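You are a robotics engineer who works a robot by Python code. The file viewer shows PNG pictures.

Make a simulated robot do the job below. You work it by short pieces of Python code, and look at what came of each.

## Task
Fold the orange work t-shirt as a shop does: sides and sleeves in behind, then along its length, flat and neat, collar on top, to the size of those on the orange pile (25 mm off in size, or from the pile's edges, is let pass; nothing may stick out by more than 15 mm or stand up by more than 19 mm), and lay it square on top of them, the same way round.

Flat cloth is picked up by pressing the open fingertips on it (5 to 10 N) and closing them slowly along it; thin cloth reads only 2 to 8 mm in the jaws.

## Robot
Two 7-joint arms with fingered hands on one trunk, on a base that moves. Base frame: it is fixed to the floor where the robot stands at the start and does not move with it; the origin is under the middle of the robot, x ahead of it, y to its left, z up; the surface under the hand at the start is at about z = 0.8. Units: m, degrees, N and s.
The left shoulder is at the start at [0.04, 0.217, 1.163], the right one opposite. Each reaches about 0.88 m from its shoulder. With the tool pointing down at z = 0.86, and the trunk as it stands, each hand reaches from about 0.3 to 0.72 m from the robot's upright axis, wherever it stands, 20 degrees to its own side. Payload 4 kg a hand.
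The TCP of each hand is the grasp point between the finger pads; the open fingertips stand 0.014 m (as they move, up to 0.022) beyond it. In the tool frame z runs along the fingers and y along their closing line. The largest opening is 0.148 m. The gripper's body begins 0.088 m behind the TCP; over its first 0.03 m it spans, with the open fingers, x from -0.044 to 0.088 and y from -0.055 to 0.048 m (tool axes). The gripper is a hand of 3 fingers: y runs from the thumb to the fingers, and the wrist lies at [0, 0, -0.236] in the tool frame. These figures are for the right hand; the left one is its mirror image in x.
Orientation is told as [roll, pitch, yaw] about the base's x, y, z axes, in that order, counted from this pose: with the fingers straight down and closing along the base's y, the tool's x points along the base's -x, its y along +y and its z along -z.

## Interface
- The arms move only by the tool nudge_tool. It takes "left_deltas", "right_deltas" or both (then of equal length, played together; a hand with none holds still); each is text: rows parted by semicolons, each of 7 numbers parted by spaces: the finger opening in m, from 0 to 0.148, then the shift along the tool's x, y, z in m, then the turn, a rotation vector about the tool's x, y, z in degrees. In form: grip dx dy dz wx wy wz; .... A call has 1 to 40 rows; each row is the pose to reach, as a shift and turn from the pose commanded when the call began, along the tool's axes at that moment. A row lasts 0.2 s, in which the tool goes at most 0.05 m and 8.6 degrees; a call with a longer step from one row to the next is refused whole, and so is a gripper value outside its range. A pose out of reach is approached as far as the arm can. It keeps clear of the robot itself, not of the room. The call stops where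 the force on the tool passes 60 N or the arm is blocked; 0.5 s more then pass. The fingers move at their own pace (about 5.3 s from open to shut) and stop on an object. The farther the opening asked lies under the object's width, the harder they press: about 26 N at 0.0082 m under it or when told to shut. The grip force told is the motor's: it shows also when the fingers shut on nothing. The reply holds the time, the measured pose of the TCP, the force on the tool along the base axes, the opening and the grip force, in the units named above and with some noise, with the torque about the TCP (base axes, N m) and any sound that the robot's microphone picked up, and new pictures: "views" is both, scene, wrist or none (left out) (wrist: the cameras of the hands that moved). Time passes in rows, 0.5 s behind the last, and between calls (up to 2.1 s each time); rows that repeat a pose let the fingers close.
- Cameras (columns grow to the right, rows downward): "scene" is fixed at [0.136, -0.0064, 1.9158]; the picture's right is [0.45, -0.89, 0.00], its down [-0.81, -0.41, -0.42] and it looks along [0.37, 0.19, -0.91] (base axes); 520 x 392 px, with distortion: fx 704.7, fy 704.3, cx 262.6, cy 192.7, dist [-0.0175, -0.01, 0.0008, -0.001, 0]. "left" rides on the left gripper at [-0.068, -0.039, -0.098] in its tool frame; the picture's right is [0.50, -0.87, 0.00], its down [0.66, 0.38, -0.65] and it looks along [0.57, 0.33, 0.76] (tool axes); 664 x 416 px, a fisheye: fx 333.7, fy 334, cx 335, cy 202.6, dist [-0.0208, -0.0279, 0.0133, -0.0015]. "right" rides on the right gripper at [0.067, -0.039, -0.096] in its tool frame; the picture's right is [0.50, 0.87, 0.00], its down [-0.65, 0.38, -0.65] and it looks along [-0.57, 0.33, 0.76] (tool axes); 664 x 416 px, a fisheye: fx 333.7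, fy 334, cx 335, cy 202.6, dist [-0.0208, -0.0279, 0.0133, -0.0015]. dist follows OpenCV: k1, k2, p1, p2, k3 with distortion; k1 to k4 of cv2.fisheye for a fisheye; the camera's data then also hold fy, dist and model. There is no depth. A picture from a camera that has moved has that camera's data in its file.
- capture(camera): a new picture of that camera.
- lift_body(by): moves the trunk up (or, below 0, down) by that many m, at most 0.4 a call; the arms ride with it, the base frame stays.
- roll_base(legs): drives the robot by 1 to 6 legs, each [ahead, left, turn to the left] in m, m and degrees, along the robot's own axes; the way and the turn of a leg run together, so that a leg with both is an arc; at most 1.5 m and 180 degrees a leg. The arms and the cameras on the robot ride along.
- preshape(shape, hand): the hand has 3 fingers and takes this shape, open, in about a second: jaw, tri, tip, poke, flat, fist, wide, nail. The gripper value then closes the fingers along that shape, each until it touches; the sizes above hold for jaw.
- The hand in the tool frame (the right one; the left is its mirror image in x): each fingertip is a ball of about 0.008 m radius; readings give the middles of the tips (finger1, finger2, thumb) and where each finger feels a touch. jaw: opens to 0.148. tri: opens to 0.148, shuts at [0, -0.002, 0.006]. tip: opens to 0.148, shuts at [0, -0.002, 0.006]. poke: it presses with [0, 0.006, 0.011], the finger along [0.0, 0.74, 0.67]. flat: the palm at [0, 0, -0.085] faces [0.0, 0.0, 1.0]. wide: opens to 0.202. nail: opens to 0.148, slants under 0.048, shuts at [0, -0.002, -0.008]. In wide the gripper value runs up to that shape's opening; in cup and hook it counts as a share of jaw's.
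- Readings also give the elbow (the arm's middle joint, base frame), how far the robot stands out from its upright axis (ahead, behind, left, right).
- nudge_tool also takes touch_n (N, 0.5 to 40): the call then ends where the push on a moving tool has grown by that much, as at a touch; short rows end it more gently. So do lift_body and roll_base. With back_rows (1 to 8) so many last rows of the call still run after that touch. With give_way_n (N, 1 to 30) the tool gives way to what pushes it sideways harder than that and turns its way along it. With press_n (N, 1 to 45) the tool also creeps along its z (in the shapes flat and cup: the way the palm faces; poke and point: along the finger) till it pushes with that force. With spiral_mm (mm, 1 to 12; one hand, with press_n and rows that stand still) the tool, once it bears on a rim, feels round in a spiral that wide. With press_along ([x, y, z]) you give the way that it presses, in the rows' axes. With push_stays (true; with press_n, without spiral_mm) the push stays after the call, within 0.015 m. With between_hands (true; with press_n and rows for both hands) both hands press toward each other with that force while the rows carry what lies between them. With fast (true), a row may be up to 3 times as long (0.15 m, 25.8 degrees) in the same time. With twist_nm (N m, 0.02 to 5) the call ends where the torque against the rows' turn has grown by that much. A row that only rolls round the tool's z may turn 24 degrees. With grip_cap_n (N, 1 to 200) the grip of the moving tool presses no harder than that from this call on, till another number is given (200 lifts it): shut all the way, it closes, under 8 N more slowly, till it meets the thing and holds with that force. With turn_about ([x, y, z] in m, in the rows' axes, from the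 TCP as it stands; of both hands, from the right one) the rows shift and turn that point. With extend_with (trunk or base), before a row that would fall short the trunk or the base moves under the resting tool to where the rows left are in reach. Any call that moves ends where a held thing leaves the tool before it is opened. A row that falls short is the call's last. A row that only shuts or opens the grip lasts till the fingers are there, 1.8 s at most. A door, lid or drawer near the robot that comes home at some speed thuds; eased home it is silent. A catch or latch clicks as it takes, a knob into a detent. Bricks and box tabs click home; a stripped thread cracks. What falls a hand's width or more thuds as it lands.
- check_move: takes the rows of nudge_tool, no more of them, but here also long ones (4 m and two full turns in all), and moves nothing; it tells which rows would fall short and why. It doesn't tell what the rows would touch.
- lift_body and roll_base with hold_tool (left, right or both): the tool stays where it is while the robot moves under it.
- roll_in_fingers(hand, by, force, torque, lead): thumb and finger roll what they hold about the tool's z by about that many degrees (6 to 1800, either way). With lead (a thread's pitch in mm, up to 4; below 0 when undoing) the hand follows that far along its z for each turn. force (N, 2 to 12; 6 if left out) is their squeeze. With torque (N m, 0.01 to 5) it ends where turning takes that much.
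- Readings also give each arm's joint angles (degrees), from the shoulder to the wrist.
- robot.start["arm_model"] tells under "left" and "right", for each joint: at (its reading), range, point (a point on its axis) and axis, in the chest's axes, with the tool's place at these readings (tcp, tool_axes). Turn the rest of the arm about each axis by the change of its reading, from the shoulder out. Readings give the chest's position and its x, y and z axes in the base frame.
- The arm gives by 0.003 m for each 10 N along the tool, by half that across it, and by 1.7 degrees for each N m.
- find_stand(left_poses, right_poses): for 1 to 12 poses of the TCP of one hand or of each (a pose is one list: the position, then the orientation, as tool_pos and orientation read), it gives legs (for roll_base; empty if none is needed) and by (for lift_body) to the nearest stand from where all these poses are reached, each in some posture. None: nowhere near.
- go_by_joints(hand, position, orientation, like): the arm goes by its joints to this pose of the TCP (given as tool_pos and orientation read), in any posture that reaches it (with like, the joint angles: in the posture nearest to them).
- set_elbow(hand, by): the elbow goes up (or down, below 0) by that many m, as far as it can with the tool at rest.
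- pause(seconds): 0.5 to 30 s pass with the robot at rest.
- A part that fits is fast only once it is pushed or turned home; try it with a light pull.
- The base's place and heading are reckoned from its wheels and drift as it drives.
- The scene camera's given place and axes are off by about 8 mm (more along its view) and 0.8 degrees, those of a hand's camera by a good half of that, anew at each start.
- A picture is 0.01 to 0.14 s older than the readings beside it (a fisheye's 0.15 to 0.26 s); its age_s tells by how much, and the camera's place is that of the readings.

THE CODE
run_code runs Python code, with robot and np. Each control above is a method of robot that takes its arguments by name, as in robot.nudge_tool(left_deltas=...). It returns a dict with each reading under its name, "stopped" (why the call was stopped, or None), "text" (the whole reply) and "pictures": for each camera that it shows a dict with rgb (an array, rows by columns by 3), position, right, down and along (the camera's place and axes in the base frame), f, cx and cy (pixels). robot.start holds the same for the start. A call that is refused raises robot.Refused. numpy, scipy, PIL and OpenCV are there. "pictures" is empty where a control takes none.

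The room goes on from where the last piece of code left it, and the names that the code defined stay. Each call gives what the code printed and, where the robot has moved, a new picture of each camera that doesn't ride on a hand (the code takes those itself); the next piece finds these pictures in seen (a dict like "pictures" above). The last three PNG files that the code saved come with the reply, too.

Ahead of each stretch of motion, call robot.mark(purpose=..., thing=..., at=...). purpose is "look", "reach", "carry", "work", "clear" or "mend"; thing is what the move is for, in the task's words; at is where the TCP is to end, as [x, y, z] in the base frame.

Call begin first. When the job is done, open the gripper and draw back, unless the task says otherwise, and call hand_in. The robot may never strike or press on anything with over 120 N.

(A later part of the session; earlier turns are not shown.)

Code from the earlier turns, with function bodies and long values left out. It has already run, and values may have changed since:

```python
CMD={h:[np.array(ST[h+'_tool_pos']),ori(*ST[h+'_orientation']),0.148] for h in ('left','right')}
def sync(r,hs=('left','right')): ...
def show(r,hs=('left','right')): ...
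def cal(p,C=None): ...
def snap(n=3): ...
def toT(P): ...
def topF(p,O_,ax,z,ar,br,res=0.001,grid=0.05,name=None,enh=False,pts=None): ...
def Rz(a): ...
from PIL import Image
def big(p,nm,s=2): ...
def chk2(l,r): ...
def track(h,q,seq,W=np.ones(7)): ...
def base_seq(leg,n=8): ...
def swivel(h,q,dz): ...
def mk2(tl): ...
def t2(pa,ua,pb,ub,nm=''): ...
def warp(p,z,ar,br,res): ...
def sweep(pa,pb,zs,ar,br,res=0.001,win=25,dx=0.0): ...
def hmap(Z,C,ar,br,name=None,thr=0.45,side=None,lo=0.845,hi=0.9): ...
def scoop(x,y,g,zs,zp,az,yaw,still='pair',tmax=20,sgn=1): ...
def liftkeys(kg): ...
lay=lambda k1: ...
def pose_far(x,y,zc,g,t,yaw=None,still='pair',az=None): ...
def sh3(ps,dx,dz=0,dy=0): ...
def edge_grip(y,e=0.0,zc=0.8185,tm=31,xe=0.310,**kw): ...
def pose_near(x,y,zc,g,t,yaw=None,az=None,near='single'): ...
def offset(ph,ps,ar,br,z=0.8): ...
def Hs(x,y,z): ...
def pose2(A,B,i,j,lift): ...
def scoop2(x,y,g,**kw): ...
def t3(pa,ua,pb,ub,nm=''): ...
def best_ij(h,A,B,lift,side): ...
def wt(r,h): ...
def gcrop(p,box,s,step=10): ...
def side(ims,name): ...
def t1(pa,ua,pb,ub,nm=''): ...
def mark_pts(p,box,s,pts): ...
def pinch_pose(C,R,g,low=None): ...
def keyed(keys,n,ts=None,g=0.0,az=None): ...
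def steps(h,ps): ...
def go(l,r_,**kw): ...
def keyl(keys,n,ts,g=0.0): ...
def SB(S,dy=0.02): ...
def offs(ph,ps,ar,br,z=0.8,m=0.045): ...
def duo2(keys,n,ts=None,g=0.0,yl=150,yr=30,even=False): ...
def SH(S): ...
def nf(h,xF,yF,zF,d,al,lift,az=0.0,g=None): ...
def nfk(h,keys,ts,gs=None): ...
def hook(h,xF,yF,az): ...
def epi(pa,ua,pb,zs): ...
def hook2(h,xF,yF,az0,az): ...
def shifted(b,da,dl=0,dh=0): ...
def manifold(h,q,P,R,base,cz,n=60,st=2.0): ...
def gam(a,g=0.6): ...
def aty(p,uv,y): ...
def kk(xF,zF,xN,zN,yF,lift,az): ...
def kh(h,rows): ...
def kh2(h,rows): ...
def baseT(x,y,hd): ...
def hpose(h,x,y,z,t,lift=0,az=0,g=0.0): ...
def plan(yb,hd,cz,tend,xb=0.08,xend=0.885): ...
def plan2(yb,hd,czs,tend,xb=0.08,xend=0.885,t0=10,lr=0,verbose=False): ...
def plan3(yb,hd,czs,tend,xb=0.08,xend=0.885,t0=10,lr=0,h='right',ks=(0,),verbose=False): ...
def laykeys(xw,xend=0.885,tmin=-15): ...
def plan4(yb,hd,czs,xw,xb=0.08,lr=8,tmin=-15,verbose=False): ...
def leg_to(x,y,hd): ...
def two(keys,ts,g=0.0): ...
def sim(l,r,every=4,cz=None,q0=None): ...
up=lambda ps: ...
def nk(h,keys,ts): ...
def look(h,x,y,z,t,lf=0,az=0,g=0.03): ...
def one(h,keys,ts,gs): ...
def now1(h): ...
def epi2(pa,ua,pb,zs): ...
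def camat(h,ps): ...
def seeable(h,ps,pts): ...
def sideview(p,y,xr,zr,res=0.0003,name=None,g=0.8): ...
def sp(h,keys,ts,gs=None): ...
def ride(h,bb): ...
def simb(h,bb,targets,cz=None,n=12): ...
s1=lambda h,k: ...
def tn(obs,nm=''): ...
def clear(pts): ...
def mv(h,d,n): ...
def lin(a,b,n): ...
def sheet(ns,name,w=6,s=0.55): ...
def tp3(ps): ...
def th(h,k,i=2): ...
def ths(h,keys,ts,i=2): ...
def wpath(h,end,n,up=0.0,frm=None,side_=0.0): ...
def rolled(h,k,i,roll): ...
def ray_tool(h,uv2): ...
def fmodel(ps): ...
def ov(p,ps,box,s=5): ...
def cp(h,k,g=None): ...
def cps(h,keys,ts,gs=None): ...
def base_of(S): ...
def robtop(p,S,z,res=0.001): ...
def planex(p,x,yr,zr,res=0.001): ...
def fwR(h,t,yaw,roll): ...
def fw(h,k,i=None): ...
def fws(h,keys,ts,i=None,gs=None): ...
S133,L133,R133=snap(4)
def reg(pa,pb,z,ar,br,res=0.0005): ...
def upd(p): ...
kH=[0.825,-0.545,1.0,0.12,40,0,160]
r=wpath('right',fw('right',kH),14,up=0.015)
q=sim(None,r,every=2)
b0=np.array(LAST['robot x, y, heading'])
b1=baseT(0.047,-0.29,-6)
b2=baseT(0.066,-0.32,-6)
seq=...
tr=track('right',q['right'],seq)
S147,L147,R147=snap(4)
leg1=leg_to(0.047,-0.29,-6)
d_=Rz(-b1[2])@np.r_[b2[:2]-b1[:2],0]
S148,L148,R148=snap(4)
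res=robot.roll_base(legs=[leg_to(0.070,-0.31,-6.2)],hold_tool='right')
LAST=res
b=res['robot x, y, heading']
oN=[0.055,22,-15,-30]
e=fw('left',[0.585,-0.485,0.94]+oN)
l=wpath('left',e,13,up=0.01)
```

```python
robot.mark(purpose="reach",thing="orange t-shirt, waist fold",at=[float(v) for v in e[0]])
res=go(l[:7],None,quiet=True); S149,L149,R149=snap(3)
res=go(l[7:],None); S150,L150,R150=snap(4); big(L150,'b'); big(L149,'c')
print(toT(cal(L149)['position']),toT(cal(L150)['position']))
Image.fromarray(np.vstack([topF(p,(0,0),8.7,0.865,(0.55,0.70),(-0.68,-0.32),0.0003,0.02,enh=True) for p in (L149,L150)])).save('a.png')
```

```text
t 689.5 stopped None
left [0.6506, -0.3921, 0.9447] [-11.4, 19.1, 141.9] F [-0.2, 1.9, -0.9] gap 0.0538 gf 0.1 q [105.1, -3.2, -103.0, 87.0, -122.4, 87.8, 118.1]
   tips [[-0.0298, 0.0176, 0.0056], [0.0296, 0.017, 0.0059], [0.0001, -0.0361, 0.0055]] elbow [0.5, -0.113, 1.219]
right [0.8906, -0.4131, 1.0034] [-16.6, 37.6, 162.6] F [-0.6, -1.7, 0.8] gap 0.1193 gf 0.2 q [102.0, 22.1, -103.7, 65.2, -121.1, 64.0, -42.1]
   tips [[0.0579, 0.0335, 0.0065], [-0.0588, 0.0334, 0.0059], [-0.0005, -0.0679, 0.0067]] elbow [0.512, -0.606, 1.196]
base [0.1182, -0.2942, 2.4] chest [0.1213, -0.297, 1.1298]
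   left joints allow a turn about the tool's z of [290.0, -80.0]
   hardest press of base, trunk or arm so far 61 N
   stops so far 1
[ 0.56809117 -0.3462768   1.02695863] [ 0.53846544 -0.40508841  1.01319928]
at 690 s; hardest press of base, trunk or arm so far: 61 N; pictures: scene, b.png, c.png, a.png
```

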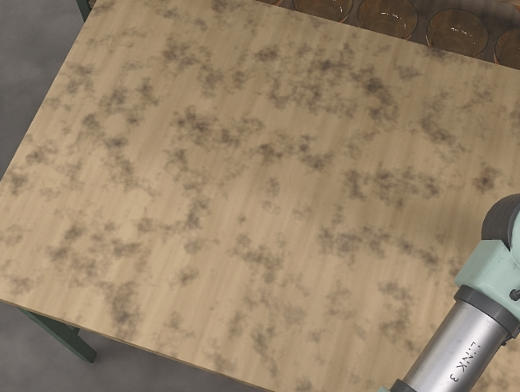

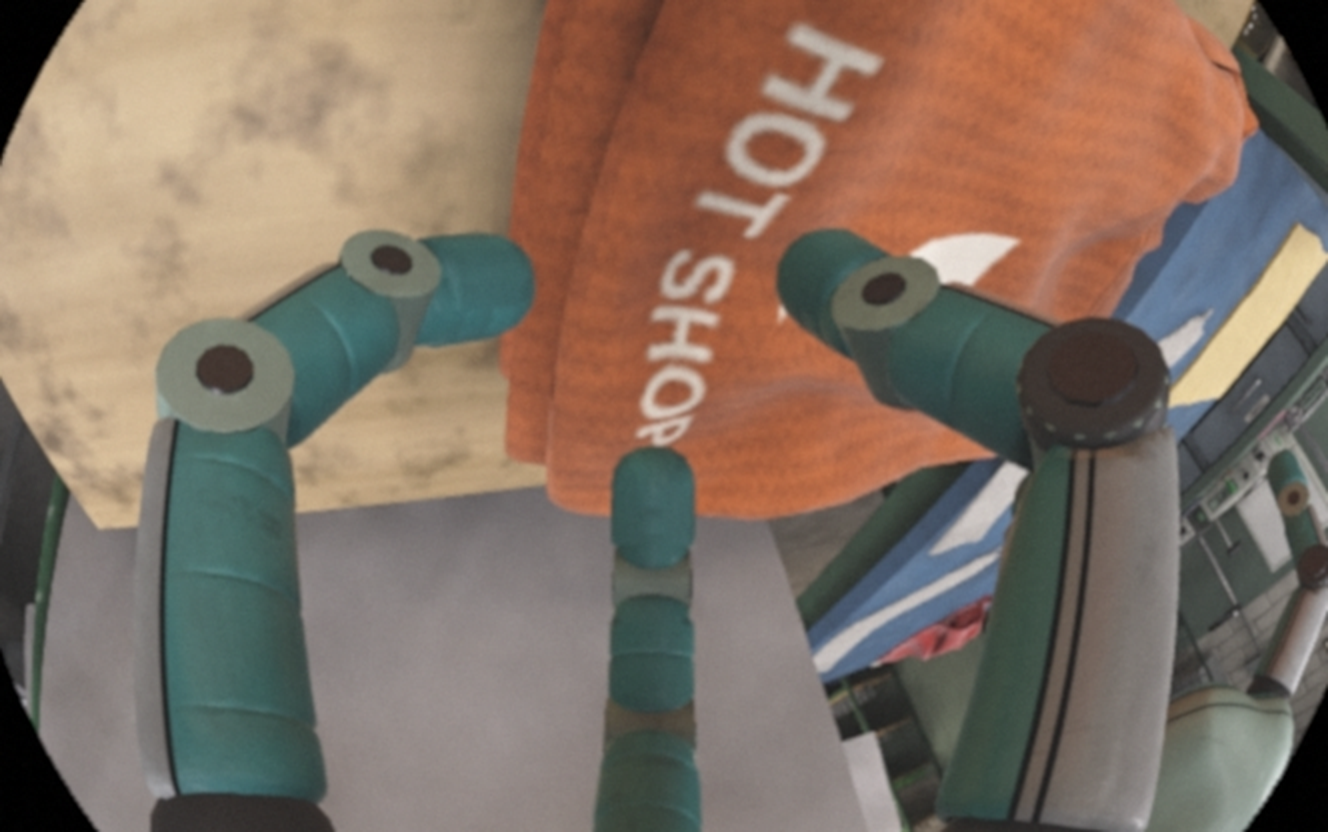

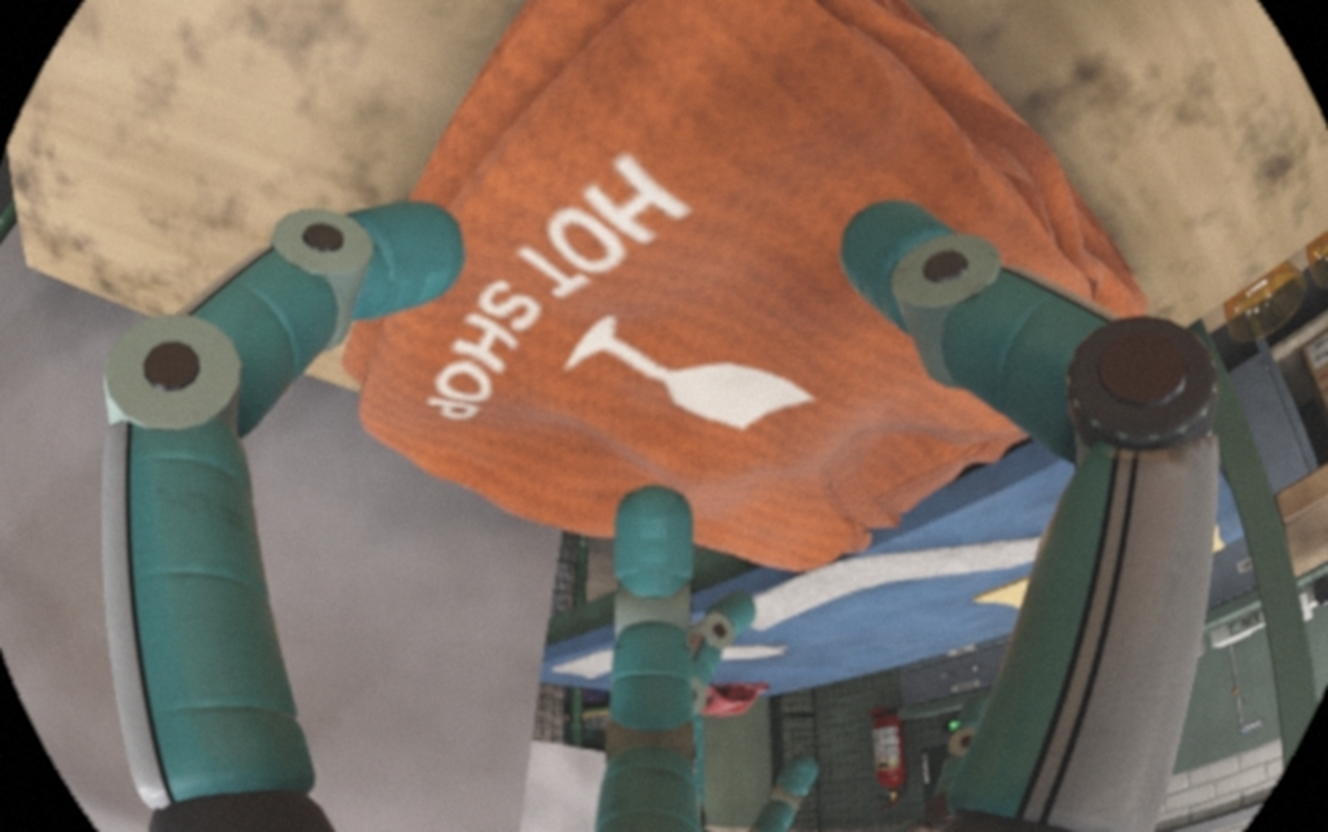

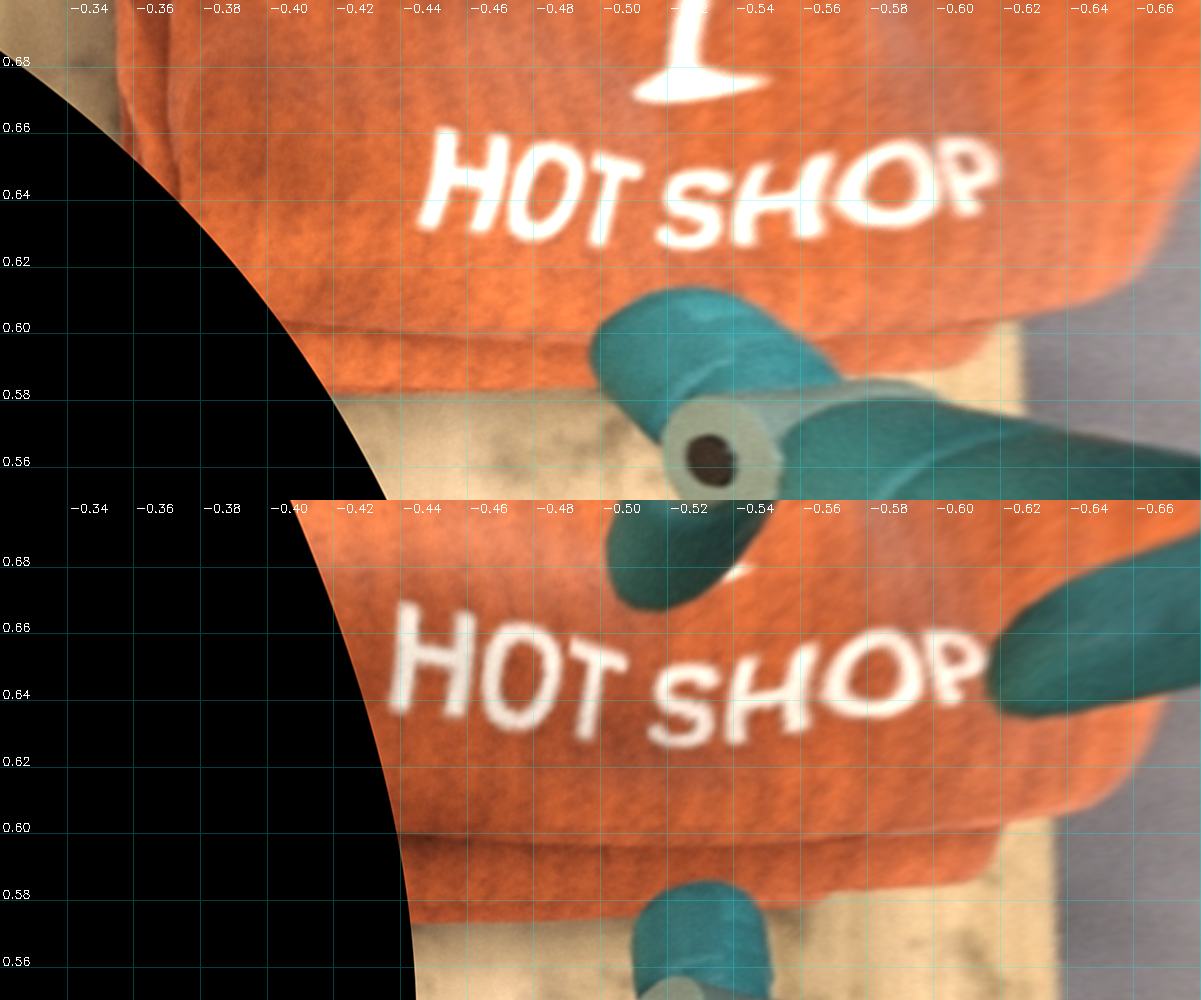

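```python
for nm,a,b in (('H foot',(622,160),(795,32)),('H top',(686,210),(878,65)),('T foot',(524,253),(700,202)),('T top r',(556,293),(752,232)),('H2 foot',(472,322),(655,312)),('O2',(465,380),(675,395))): tn([(L149,a),(L150,b)],nm)
k=[0.617,-0.495,0.876]+oN; print(tp3(fw('left',k)).round(3))
```

```text
H foot [ 0.624 -0.435  0.886] 0.5
H top [ 0.646 -0.436  0.89 ] 0.2
T foot [ 0.625 -0.492  0.873] 0.7
T top r [ 0.641 -0.497  0.879] 0.4
H2 foot [ 0.626 -0.537  0.87 ] 1.9
O2 [ 0.638 -0.566  0.878] 1.0
[[ 0.625 -0.529  0.883]
 [ 0.585 -0.486  0.863]
 [ 0.641 -0.469  0.883]]
at 690 s; hardest press of base, trunk or arm so far: 61 N; pictures: none, as the robot has not moved
```

```python
oN2=[0.044,27,-10,-30]
l=fws('left',[[0.585,-0.485,0.94]+oN,[0.603,-0.492,0.90]+oN2,[0.610,-0.495,0.8735]+oN2],[0,4,9]); print(tp3(l[-1]).round(3)); sim(l,None)
robot.mark(purpose="reach",thing="orange t-shirt, waist fold",at=[float(v) for v in l[-1][0]])
res=go(l,None,quiet=True); print(res['left_ft_force'],res.get('left_touch'),wt(res,'left')); S151,L151,R151=snap(2); big(L151,'a')
l=fws('left',[[0.610,-0.495,0.8735]+oN2,[0.609,-0.495,0.870]+oN2],[0,9],gs=0.0)
res=go(l,None,grip_cap_n=8); print(wt(res,'left')); S152,L152,R152=snap(3); big(L152,'b')
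```

```text
[[ 0.619 -0.523  0.88 ]
 [ 0.583 -0.49   0.86 ]
 [ 0.628 -0.471  0.88 ]]
left j4min 82.0 err 0.0 margin 16.0 j 2 clear 0.336 end [  97.   -7. -109.   82. -132.   84.  128.]
[-1.6, 1.4, 2.5] [[-0.0257, 0.0095, 0.0134], None, None] [array([ 0.6186, -0.5249,  0.881 ]), array([ 0.5854, -0.4928,  0.8619]), array([ 0.6286, -0.4732,  0.882 ])]
t 697.1 stopped None
left [0.6752, -0.3989, 0.8771] [-14.4, 23.1, 145.6] F [0.3, 1.4, 3.9] gap 0.0 gf 8.4 q [97.8, -6.8, -108.3, 82.7, -132.4, 84.1, 127.7]
   tips [[-0.0105, 0.0068, 0.008], [0.0084, 0.0028, 0.0078], [-0.0002, -0.009, 0.0084]] elbow [0.506, -0.134, 1.17]
right [0.8904, -0.4132, 1.0036] [-16.6, 37.6, 162.6] F [-1.1, -2.2, 0.3] gap 0.1193 gf 0.0 q [102.0, 22.1, -103.7, 65.2, -121.1, 63.9, -42.1]
   tips [[0.0579, 0.0335, 0.0065], [-0.0588, 0.0334, 0.0059], [-0.0005, -0.0679, 0.0067]] elbow [0.512, -0.606, 1.196]
base [0.1182, -0.2942, 2.4] chest [0.1209, -0.2971, 1.1298]
   left_touch [[-0.0094, 0.0054, 0.016], None, None]
   left joints allow a turn about the tool's z of [310.0, -60.0]
   hardest press of base, trunk or arm so far 61 N
   stops so far 1
[array([ 0.6146, -0.5045,  0.8728]), array([ 0.5996, -0.4957,  0.8643]), array([ 0.616 , -0.49  ,  0.8716])]
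at 698 s; hardest press of base, trunk or arm so far: 61 N; pictures: scene, a.png, b.png
```

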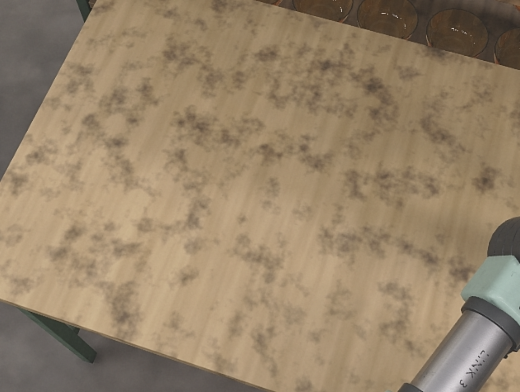

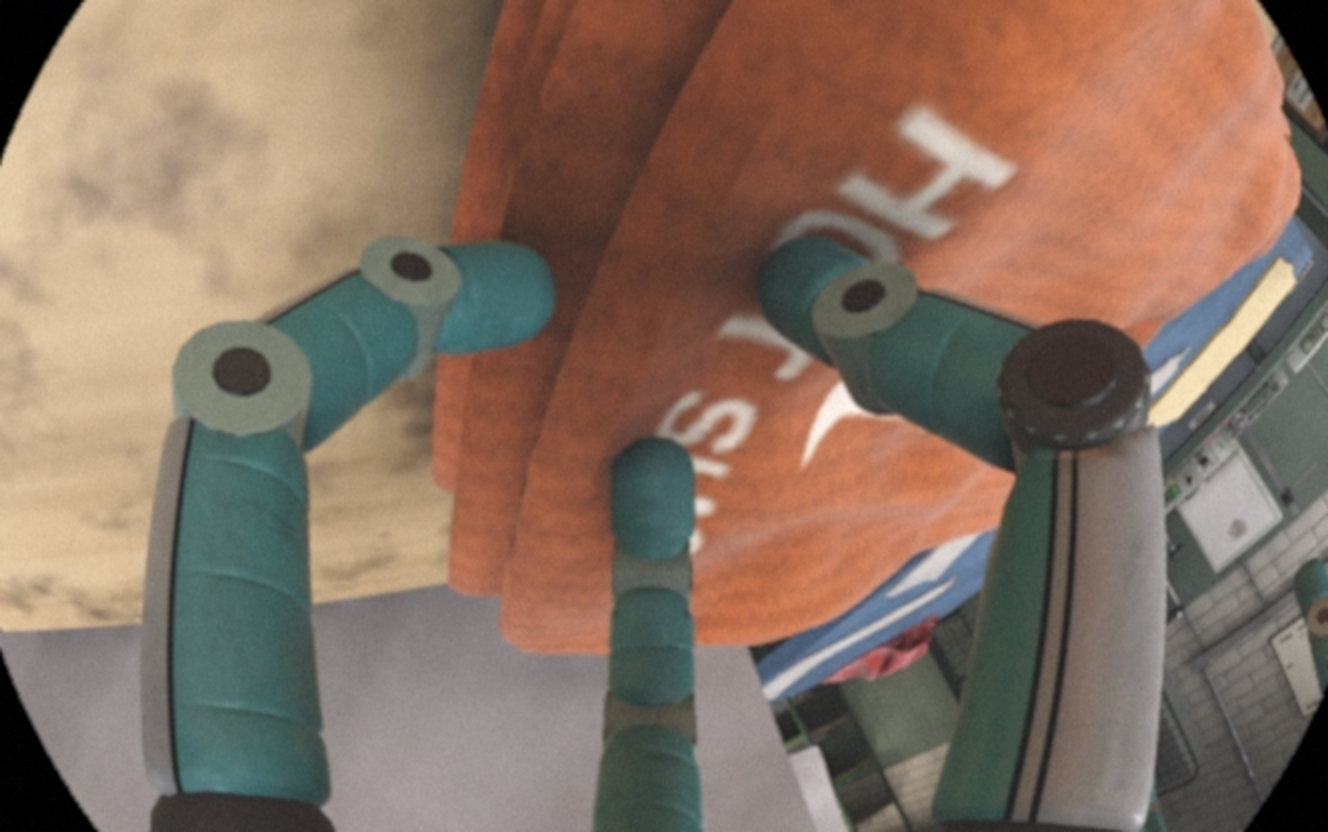

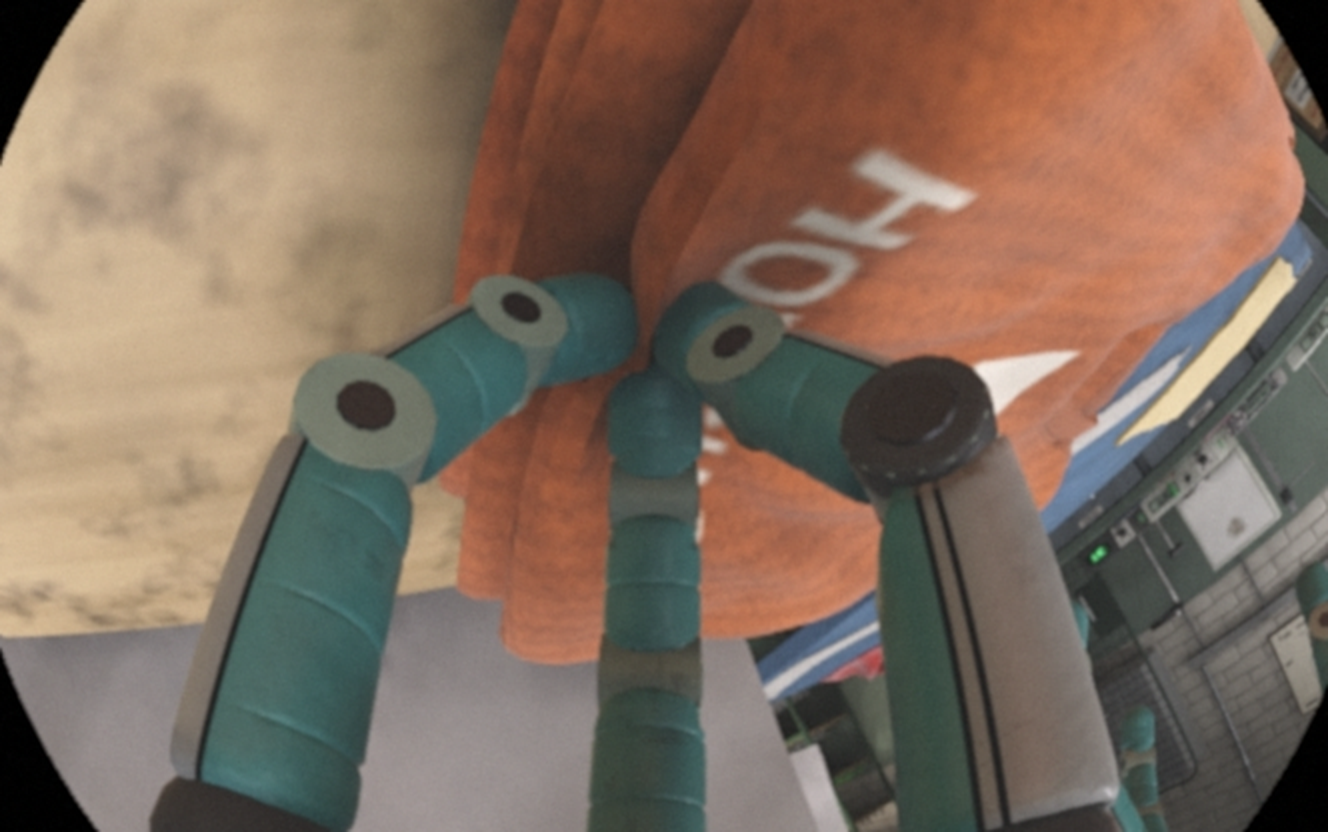

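```python
l=fws('left',[[0.609,-0.495,0.870]+oN2,[0.606,-0.495,0.883]+oN2],[0,4],gs=0.0)
robot.mark(purpose="work",thing="orange t-shirt, drawing it back on the pile",at=[float(v) for v in fw('left',[0.565,-0.495,0.88]+oN2)[0]])
res=go(l,None); S153,L153,R153=snap(3); big(L153,'b')
side([topF(p,(0,0),8.7,0.87,(0.66,0.97),(-0.69,-0.33),0.0005,0.02,enh=True) for p in (R150,R153)],'a.png')
```

```text
t 699.0 stopped None
left [0.6719, -0.3989, 0.8873] [-14.4, 22.9, 145.6] F [0.2, 1.9, -1.3] gap 0.0 gf 8.5 q [99.0, -6.5, -107.7, 83.7, -131.7, 85.1, 127.5]
   tips [[-0.0105, 0.0068, 0.008], [0.0073, 0.0031, 0.008], [-0.0002, -0.009, 0.0084]] elbow [0.505, -0.133, 1.178]
right [0.8905, -0.4132, 1.0036] [-16.6, 37.6, 162.6] F [-0.8, -2.0, 0.3] gap 0.1193 gf 0.1 q [102.0, 22.1, -103.7, 65.3, -121.1, 64.0, -42.1]
   tips [[0.0579, 0.0335, 0.0065], [-0.0588, 0.0334, 0.0059], [-0.0005, -0.0679, 0.0067]] elbow [0.512, -0.607, 1.196]
base [0.1182, -0.2942, 2.4] chest [0.1213, -0.2972, 1.1298]
   left joints allow a turn about the tool's z of [310.0, -60.0]
   hardest press of base, trunk or arm so far 61 N
   stops so far 1
at 699 s; hardest press of base, trunk or arm so far: 61 N; pictures: scene, b.png, a.png
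```

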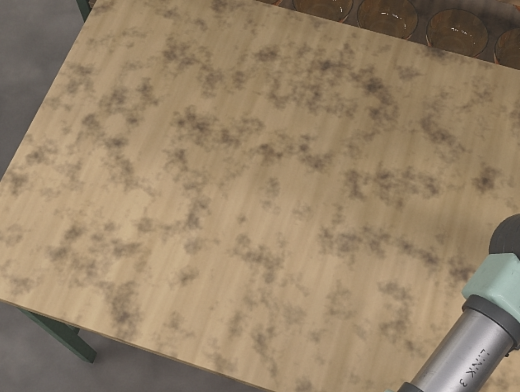

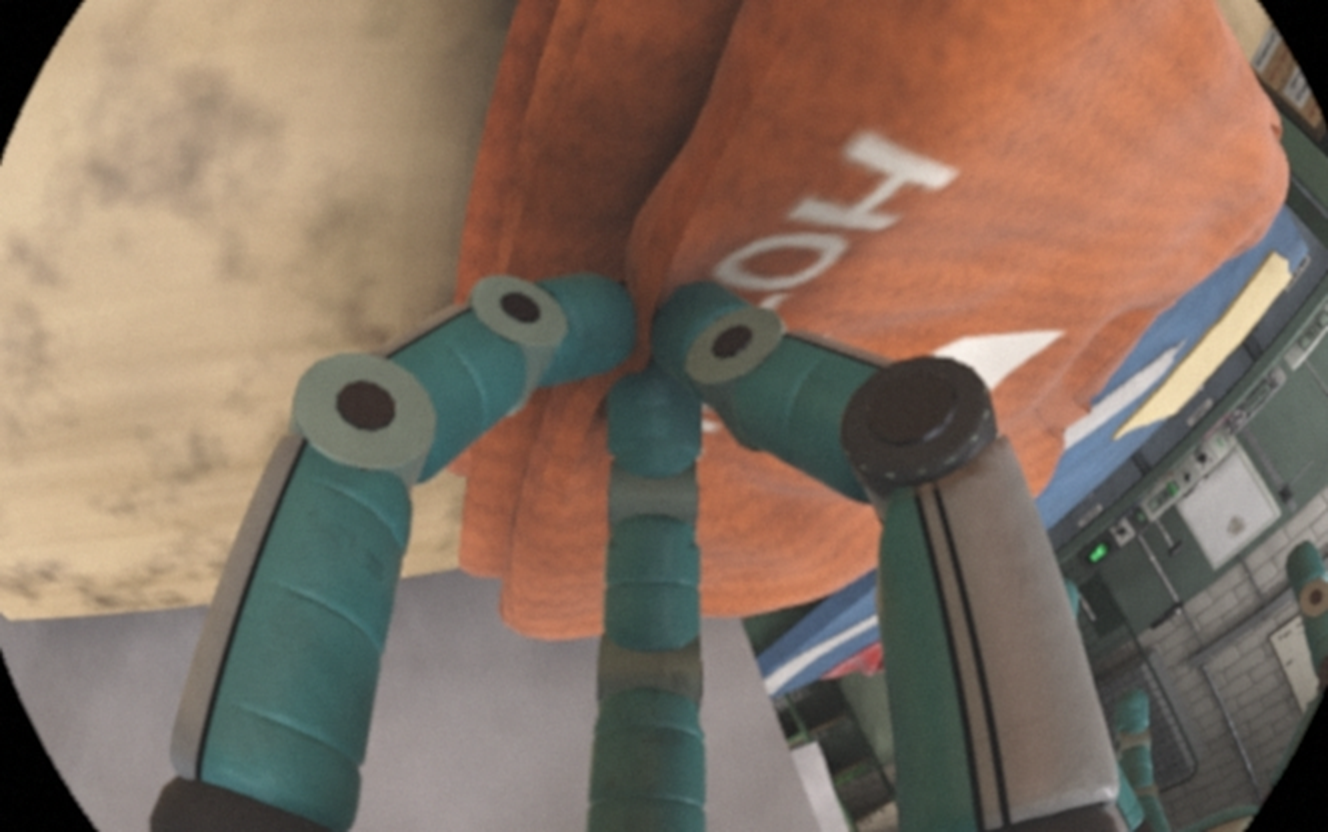

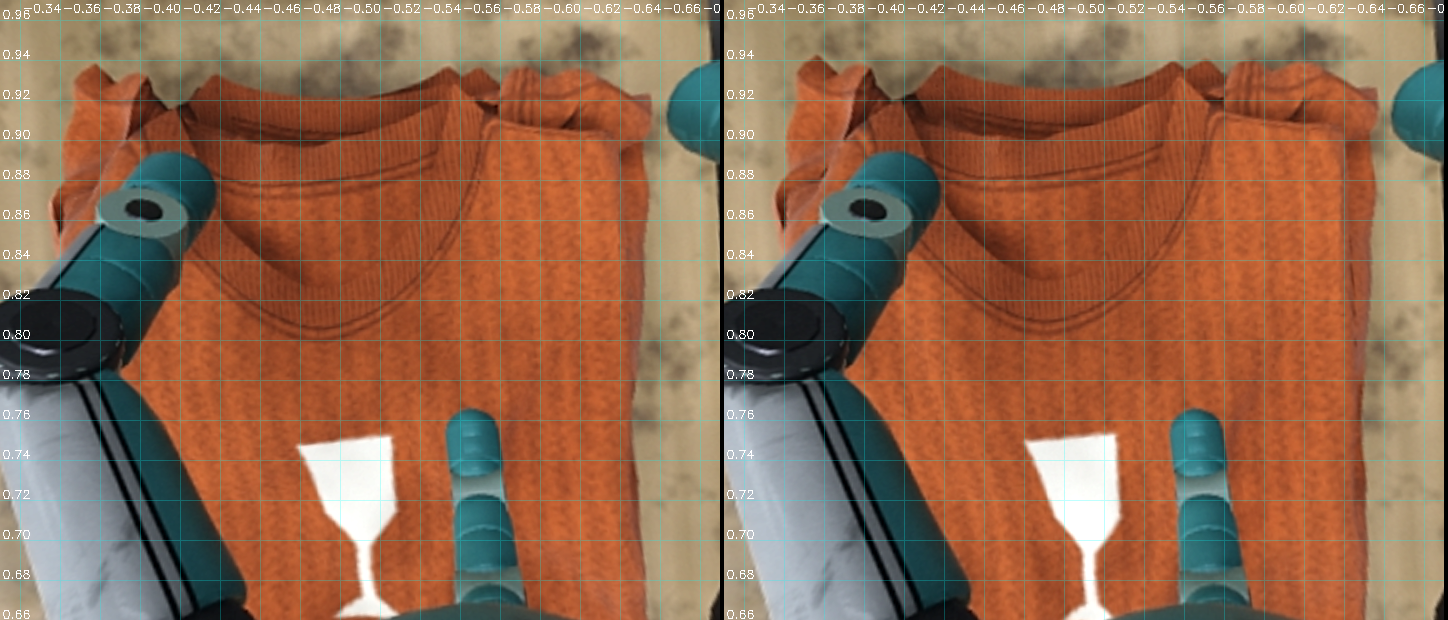

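```python
l=fws('left',[[0.606,-0.495,0.883]+oN2,[0.564,-0.495,0.881]+oN2],[0,10],gs=0.0); sim(l,None)
res=go(l,None); S154,L154,R154=snap(3); big(L154,'b')
side([topF(p,(0,0),8.7,0.87,(0.66,0.97),(-0.69,-0.33),0.0005,0.02,enh=True) for p in (R153,R154)],'a.png')
```

```text
left j4min 84.0 err 0.0 margin 16.0 j 2 clear 0.336 end [  99.   -7. -108.   91. -134.   88.  135.]
t 701.6 stopped None
left [0.6311, -0.4055, 0.8854] [-14.4, 23.0, 145.6] F [1.2, 1.3, -0.7] gap 0.0 gf 7.5 q [100.0, -7.1, -107.6, 91.7, -134.4, 88.3, 134.5]
   tips [[-0.0105, 0.0068, 0.008], [0.0073, 0.0031, 0.008], [-0.0002, -0.009, 0.0084]] elbow [0.504, -0.137, 1.184]
right [0.8905, -0.4133, 1.0035] [-16.6, 37.6, 162.6] F [-1.0, -1.9, 0.4] gap 0.1193 gf 0.1 q [102.0, 22.1, -103.7, 65.3, -121.1, 64.0, -42.1]
   tips [[0.0579, 0.0335, 0.0065], [-0.0588, 0.0334, 0.0059], [-0.0005, -0.0679, 0.0067]] elbow [0.512, -0.606, 1.196]
base [0.1182, -0.2942, 2.4] chest [0.1213, -0.2972, 1.1298]
   left joints allow a turn about the tool's z of [280.0, -60.0]
   hardest press of base, trunk or arm so far 61 N
   stops so far 1
at 702 s; hardest press of base, trunk or arm so far: 61 N; pictures: scene, b.png, a.png
```

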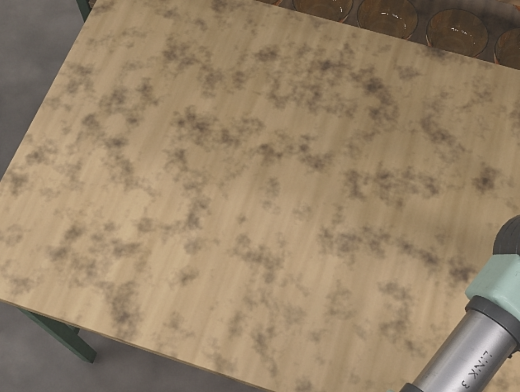

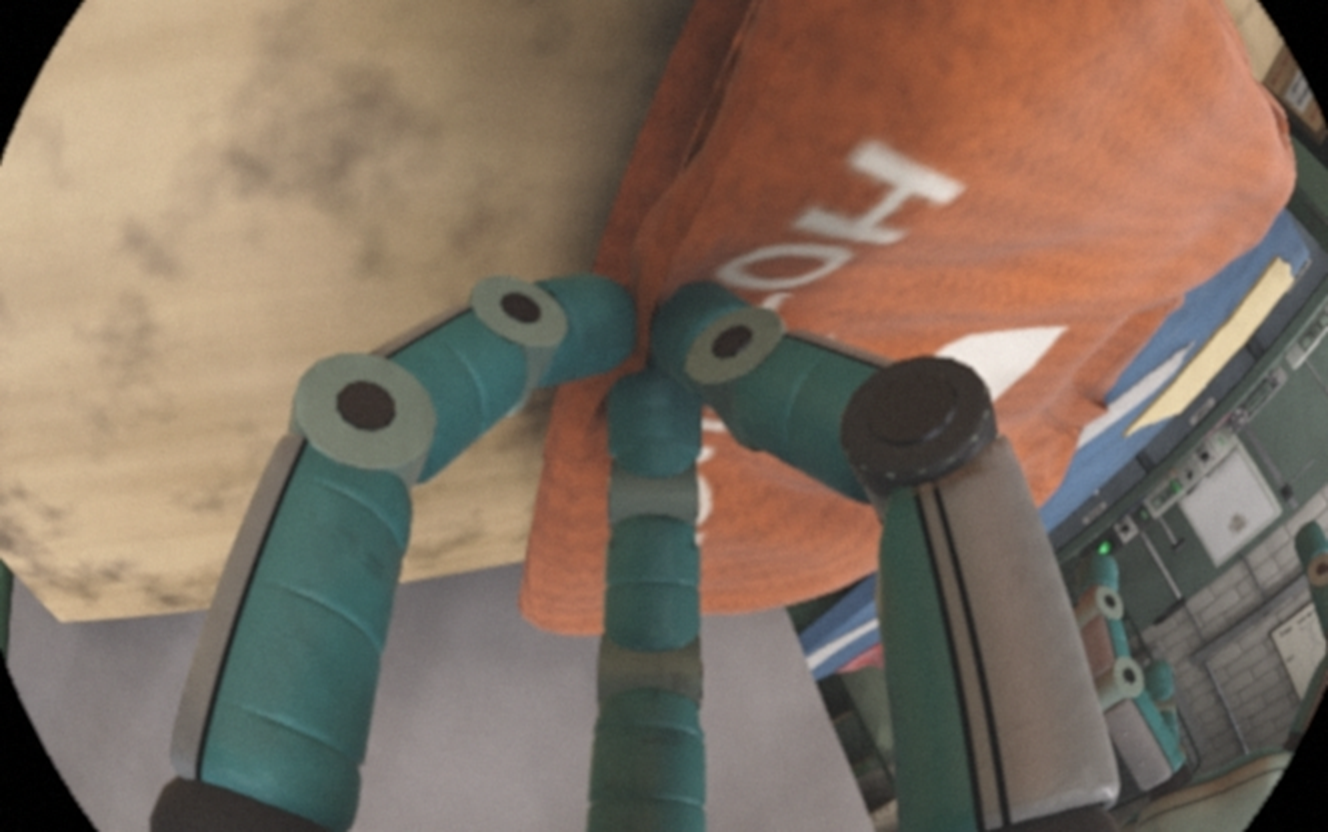

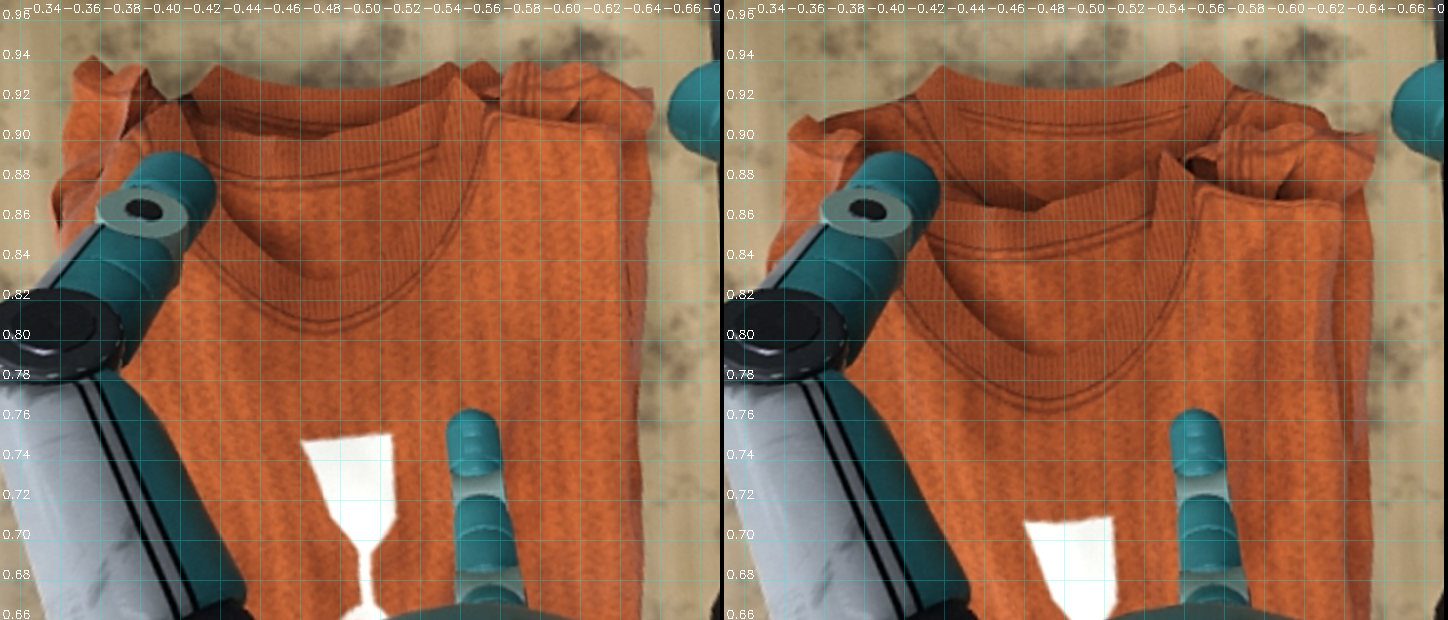

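```python
l=fws('left',[[0.564,-0.495,0.881]+oN2,[0.556,-0.495,0.873]+oN2],[0,4],gs=0.0)
l+=fws('left',[[0.556,-0.495,0.873]+oN2,[0.553,-0.495,0.876]+oN2,[0.545,-0.49,0.895]+oN2,[0.545,-0.47,0.94,0.07,24,-15,-22]],[0,5,8,13],gs=[0.012,0.018,0.024,0.029,0.035,0.04,0.046,0.051,0.056,0.06,0.064,0.068,0.07])
sim(l,None); print(steps('left',l))
robot.mark(purpose="clear",thing="orange t-shirt, waist fold",at=[float(v) for v in l[-1][0]])
res=go(l,None); S155,L155,R155=snap(4); big(L155,'b')
side([topF(p,(0,0),8.7,0.87,(0.52,0.97),(-0.69,-0.33),0.0006,0.02,enh=True) for p in (L155,R155)],'a.png')
```

```text
left j4min 92.0 err 0.0 margin 15.0 j 2 clear 0.336 end [ 105.   -1. -102.   99. -129.   92.  135.]
(np.float64(0.0116), np.float64(1.57))
t 707.3 stopped None
left [0.608, -0.3836, 0.945] [-9.7, 22.2, 149.7] F [-0.3, 1.3, -0.8] gap 0.0703 gf 0.1 q [105.3, -1.1, -101.2, 99.3, -129.0, 92.3, 134.8]
   tips [[-0.0367, 0.0207, 0.006], [0.0365, 0.0207, 0.0051], [-0.0003, -0.0426, 0.0064]] elbow [0.5, -0.1, 1.221]
right [0.8904, -0.4129, 1.0035] [-16.6, 37.6, 162.6] F [-0.8, -1.6, 0.5] gap 0.1193 gf 0.1 q [102.0, 22.1, -103.7, 65.2, -121.1, 63.9, -42.1]
   tips [[0.0579, 0.0335, 0.0065], [-0.0588, 0.0334, 0.0059], [-0.0005, -0.0679, 0.0067]] elbow [0.512, -0.606, 1.196]
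base [0.1182, -0.2942, 2.4] chest [0.121, -0.2967, 1.1298]
   left joints allow a turn about the tool's z of [320.0, -60.0]
   hardest press of base, trunk or arm so far 61 N
   stops so far 1
at 707 s; hardest press of base, trunk or arm so far: 61 N; pictures: scene, b.png, a.png
```

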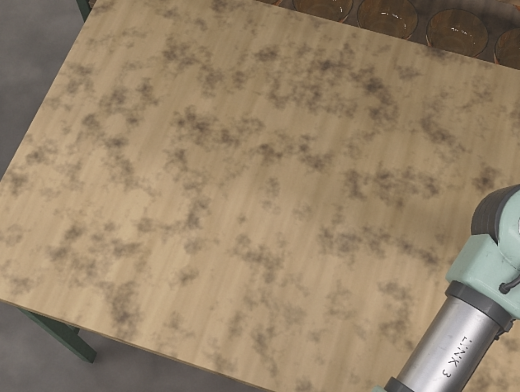

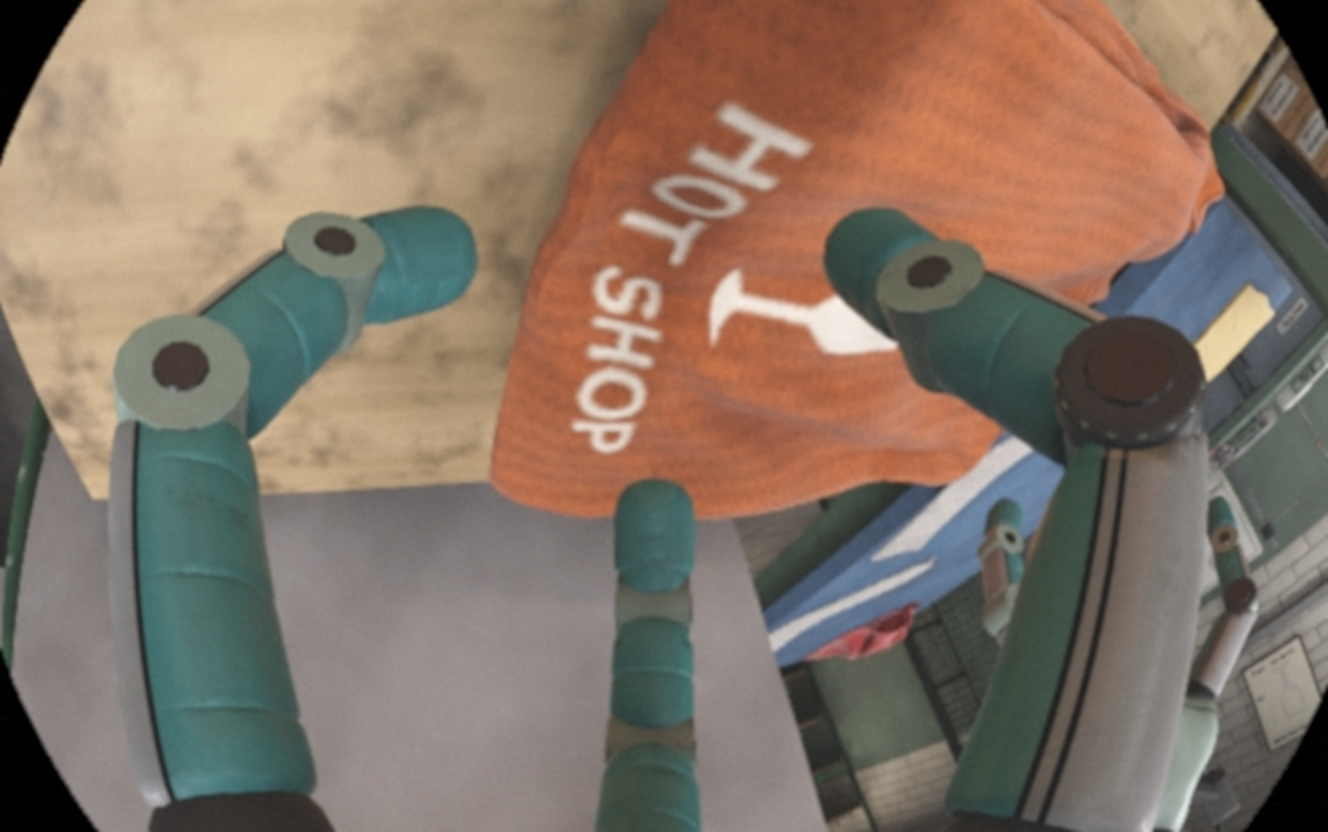

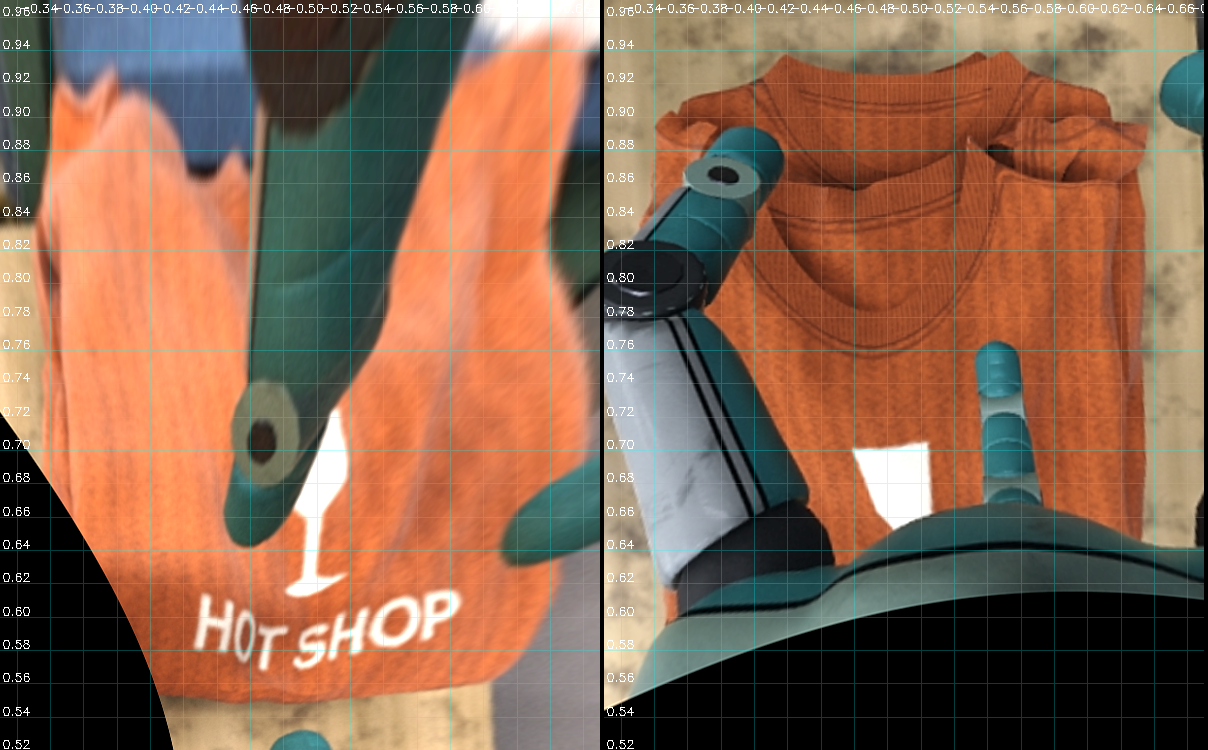

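```python
for t0,yaw,t1_ in ((36,0,52),(34,-4,52),(38,-4,54)):
    oS=[0.05,t0,yaw,170]
    r=wpath('right',fw('right',[0.795,-0.658,0.905]+oS,1),12)
    r2=fws('right',[[0.795,-0.658,0.905]+oS,[0.803,-0.652,0.874]+oS,[0.803,-0.628,0.874]+oS],[0,4,9],1)
    c_=list(tp3(r2[-1]).mean(0)); r3=fws('right',[c_+oS,[0.82,-0.625,0.888]+oS,[0.835,-0.628,0.915,0.05,t0+6,yaw,170],[0.88,-0.632,0.91,0.05,t1_,yaw-2,170],[0.882,-0.632,0.885,0.05,t1_,yaw-2,170]],[0,6,11,20,24])
    print(t0,yaw,np.round(c_,3),end=' '); sim(None,r+r2+r3,every=3)
for lf,az,lf2,az2 in ((-44,38,-52,46),(-42,45,-50,52)):
    l=wpath('left',th('left',[0.78,-0.33,0.905,0.05,8,lf,az]),16,up=0.04)
    l2=cps('left',[[0.80,-0.35,0.905,0.05,8,lf,az],[0.805,-0.372,0.892,0.05,8,lf,az],[0.82,-0.372,0.92,0.05,8,lf,az],[0.872,-0.368,0.915,0.05,8,lf2,az2],[0.873,-0.368,0.89,0.05,8,lf2,az2]],[0,6,11,20,24])
    print(lf,az,end=' '); sim(l+l2,None); print(steps('left',l))
```

```text
36 0 [ 0.828 -0.617  0.892] right j4min 45.0 err 0.0 margin 40.0 j 5 clear 0.104 end [  84.   22. -100.   45. -124.   36.  -52.]
[0.135, 0.124, 0.113, 0.106, 0.107, 0.116, 0.121, 0.121, 0.114, 0.112, 0.106, 0.107, 0.117, 0.127, 0.131]
34 -4 [ 0.83  -0.618  0.892] right j4min 45.0 err 0.0 margin 34.0 j 5 clear 0.116 end [  85.   21. -102.   45. -130.   38.  -43.]
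[0.136, 0.128, 0.121, 0.118, 0.119, 0.128, 0.134, 0.135, 0.126, 0.124, 0.118, 0.118, 0.125, 0.134, 0.14]
38 -4 [ 0.828 -0.618  0.893] right j4min 48.0 err 0.0 margin 29.0 j 5 clear 0.1 end [  84.   22. -102.   48. -135.   37.  -37.]
[0.135, 0.124, 0.111, 0.103, 0.104, 0.113, 0.117, 0.118, 0.112, 0.109, 0.105, 0.107, 0.117, 0.129, 0.134]
-44 38 left j4min 48.0 err 0.0 margin 6.0 j 7 clear 0.375 end [  73.   11.  -68.   48. -129.   46.  161.]
(np.float64(0.0225), np.float64(6.21))
-42 45 left j4min 50.0 err 0.0 margin -4.0 j 7 clear 0.375 end [  74.   10.  -71.   50. -138.   50.  174.]
(np.float64(0.0227), np.float64(6.57))
at 707 s; hardest press of base, trunk or arm so far: 61 N; pictures: none, as the robot has not moved
```

```python
oS=[0.05,30,-1,168]; oT=[0.05,8,-40,34]
r=wpath('right',fw('right',[0.795,-0.655,0.915]+oS,1),16)
l=wpath('left',th('left',[0.775,-0.325,0.915]+oT),16,up=0.03)
sim(l,r,every=2); print(steps('left',l),steps('right',r),[round(float(tp3(p)[:,2].min()),3) for p in l[::2]])
robot.mark(purpose="reach",thing="orange t-shirt, shoulders",at=[float(v) for v in r[-1][0]])
res=go(l[:9],r[:9],quiet=True); S156,L156,R156=snap(3)
res=go(l[9:],r[9:]); print(toT(np.array(res['right_elbow']))); S157,L157,R157=snap(4); big(L157,'b'); big(R157,'c')
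side([topF(L156,(0,0),8.7,0.885,(0.68,0.95),(-0.47,-0.31),0.0004,0.02,enh=True),topF(L157,(0,0),8.7,0.885,(0.68,0.95),(-0.47,-0.31),0.0004,0.02,enh=True),topF(R157,(0,0),8.7,0.88,(0.68,0.95),(-0.69,-0.53),0.0004,0.02,enh=True)],'a.png')
```

```text
left j4min 72.0 err 0.0 margin 14.0 j 7 clear 0.375 end [  81.   23.  -76.   72. -125.   67.  158.]
right j4min 41.0 err 0.0 margin 39.0 j 4 clear 0.129 end [  94.   22. -103.   41. -105.   67.  -80.]
[0.137, 0.135, 0.133, 0.131, 0.131, 0.132, 0.131, 0.129]
(np.float64(0.0217), np.float64(5.89)) (np.float64(0.0095), np.float64(1.01)) [0.925, 0.932, 0.941, 0.948, 0.944, 0.935, 0.925, 0.918]
t 712.5 stopped None
left [0.8261, -0.2215, 0.9381] [40.2, 8.1, -137.4] F [-1.4, 1.2, -0.8] gap 0.0417 gf 0.1 q [81.5, 22.9, -75.7, 73.2, -125.7, 67.4, 158.7]
   tips [[-0.024, 0.0139, 0.005], [0.0239, 0.014, 0.0059], [0.0002, -0.0279, 0.005]] elbow [0.486, 0.052, 1.087]
right [0.9072, -0.5151, 0.9362] [-7.0, 29.3, 174.0] F [-0.2, -1.2, 0.8] gap 0.0512 gf 0.0 q [95.4, 22.7, -102.7, 43.6, -105.8, 67.0, -79.0]
   tips [[0.0278, 0.0173, 0.005], [-0.0285, 0.0166, 0.0051], [-0.0001, -0.0327, 0.006]] elbow [0.516, -0.61, 1.157]
base [0.1182, -0.2942, 2.4] chest [0.1216, -0.2962, 1.13]
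   left joints allow a turn about the tool's z of [340.0, -40.0]
   right joints allow a turn about the tool's z of [260.0, -90.0]
   hardest press of base, trunk or arm so far 61 N
   stops so far 1
[ 0.41779375 -0.68103185  1.157     ]
at 713 s; hardest press of base, trunk or arm so far: 61 N; pictures: scene, b.png, c.png, a.png
```

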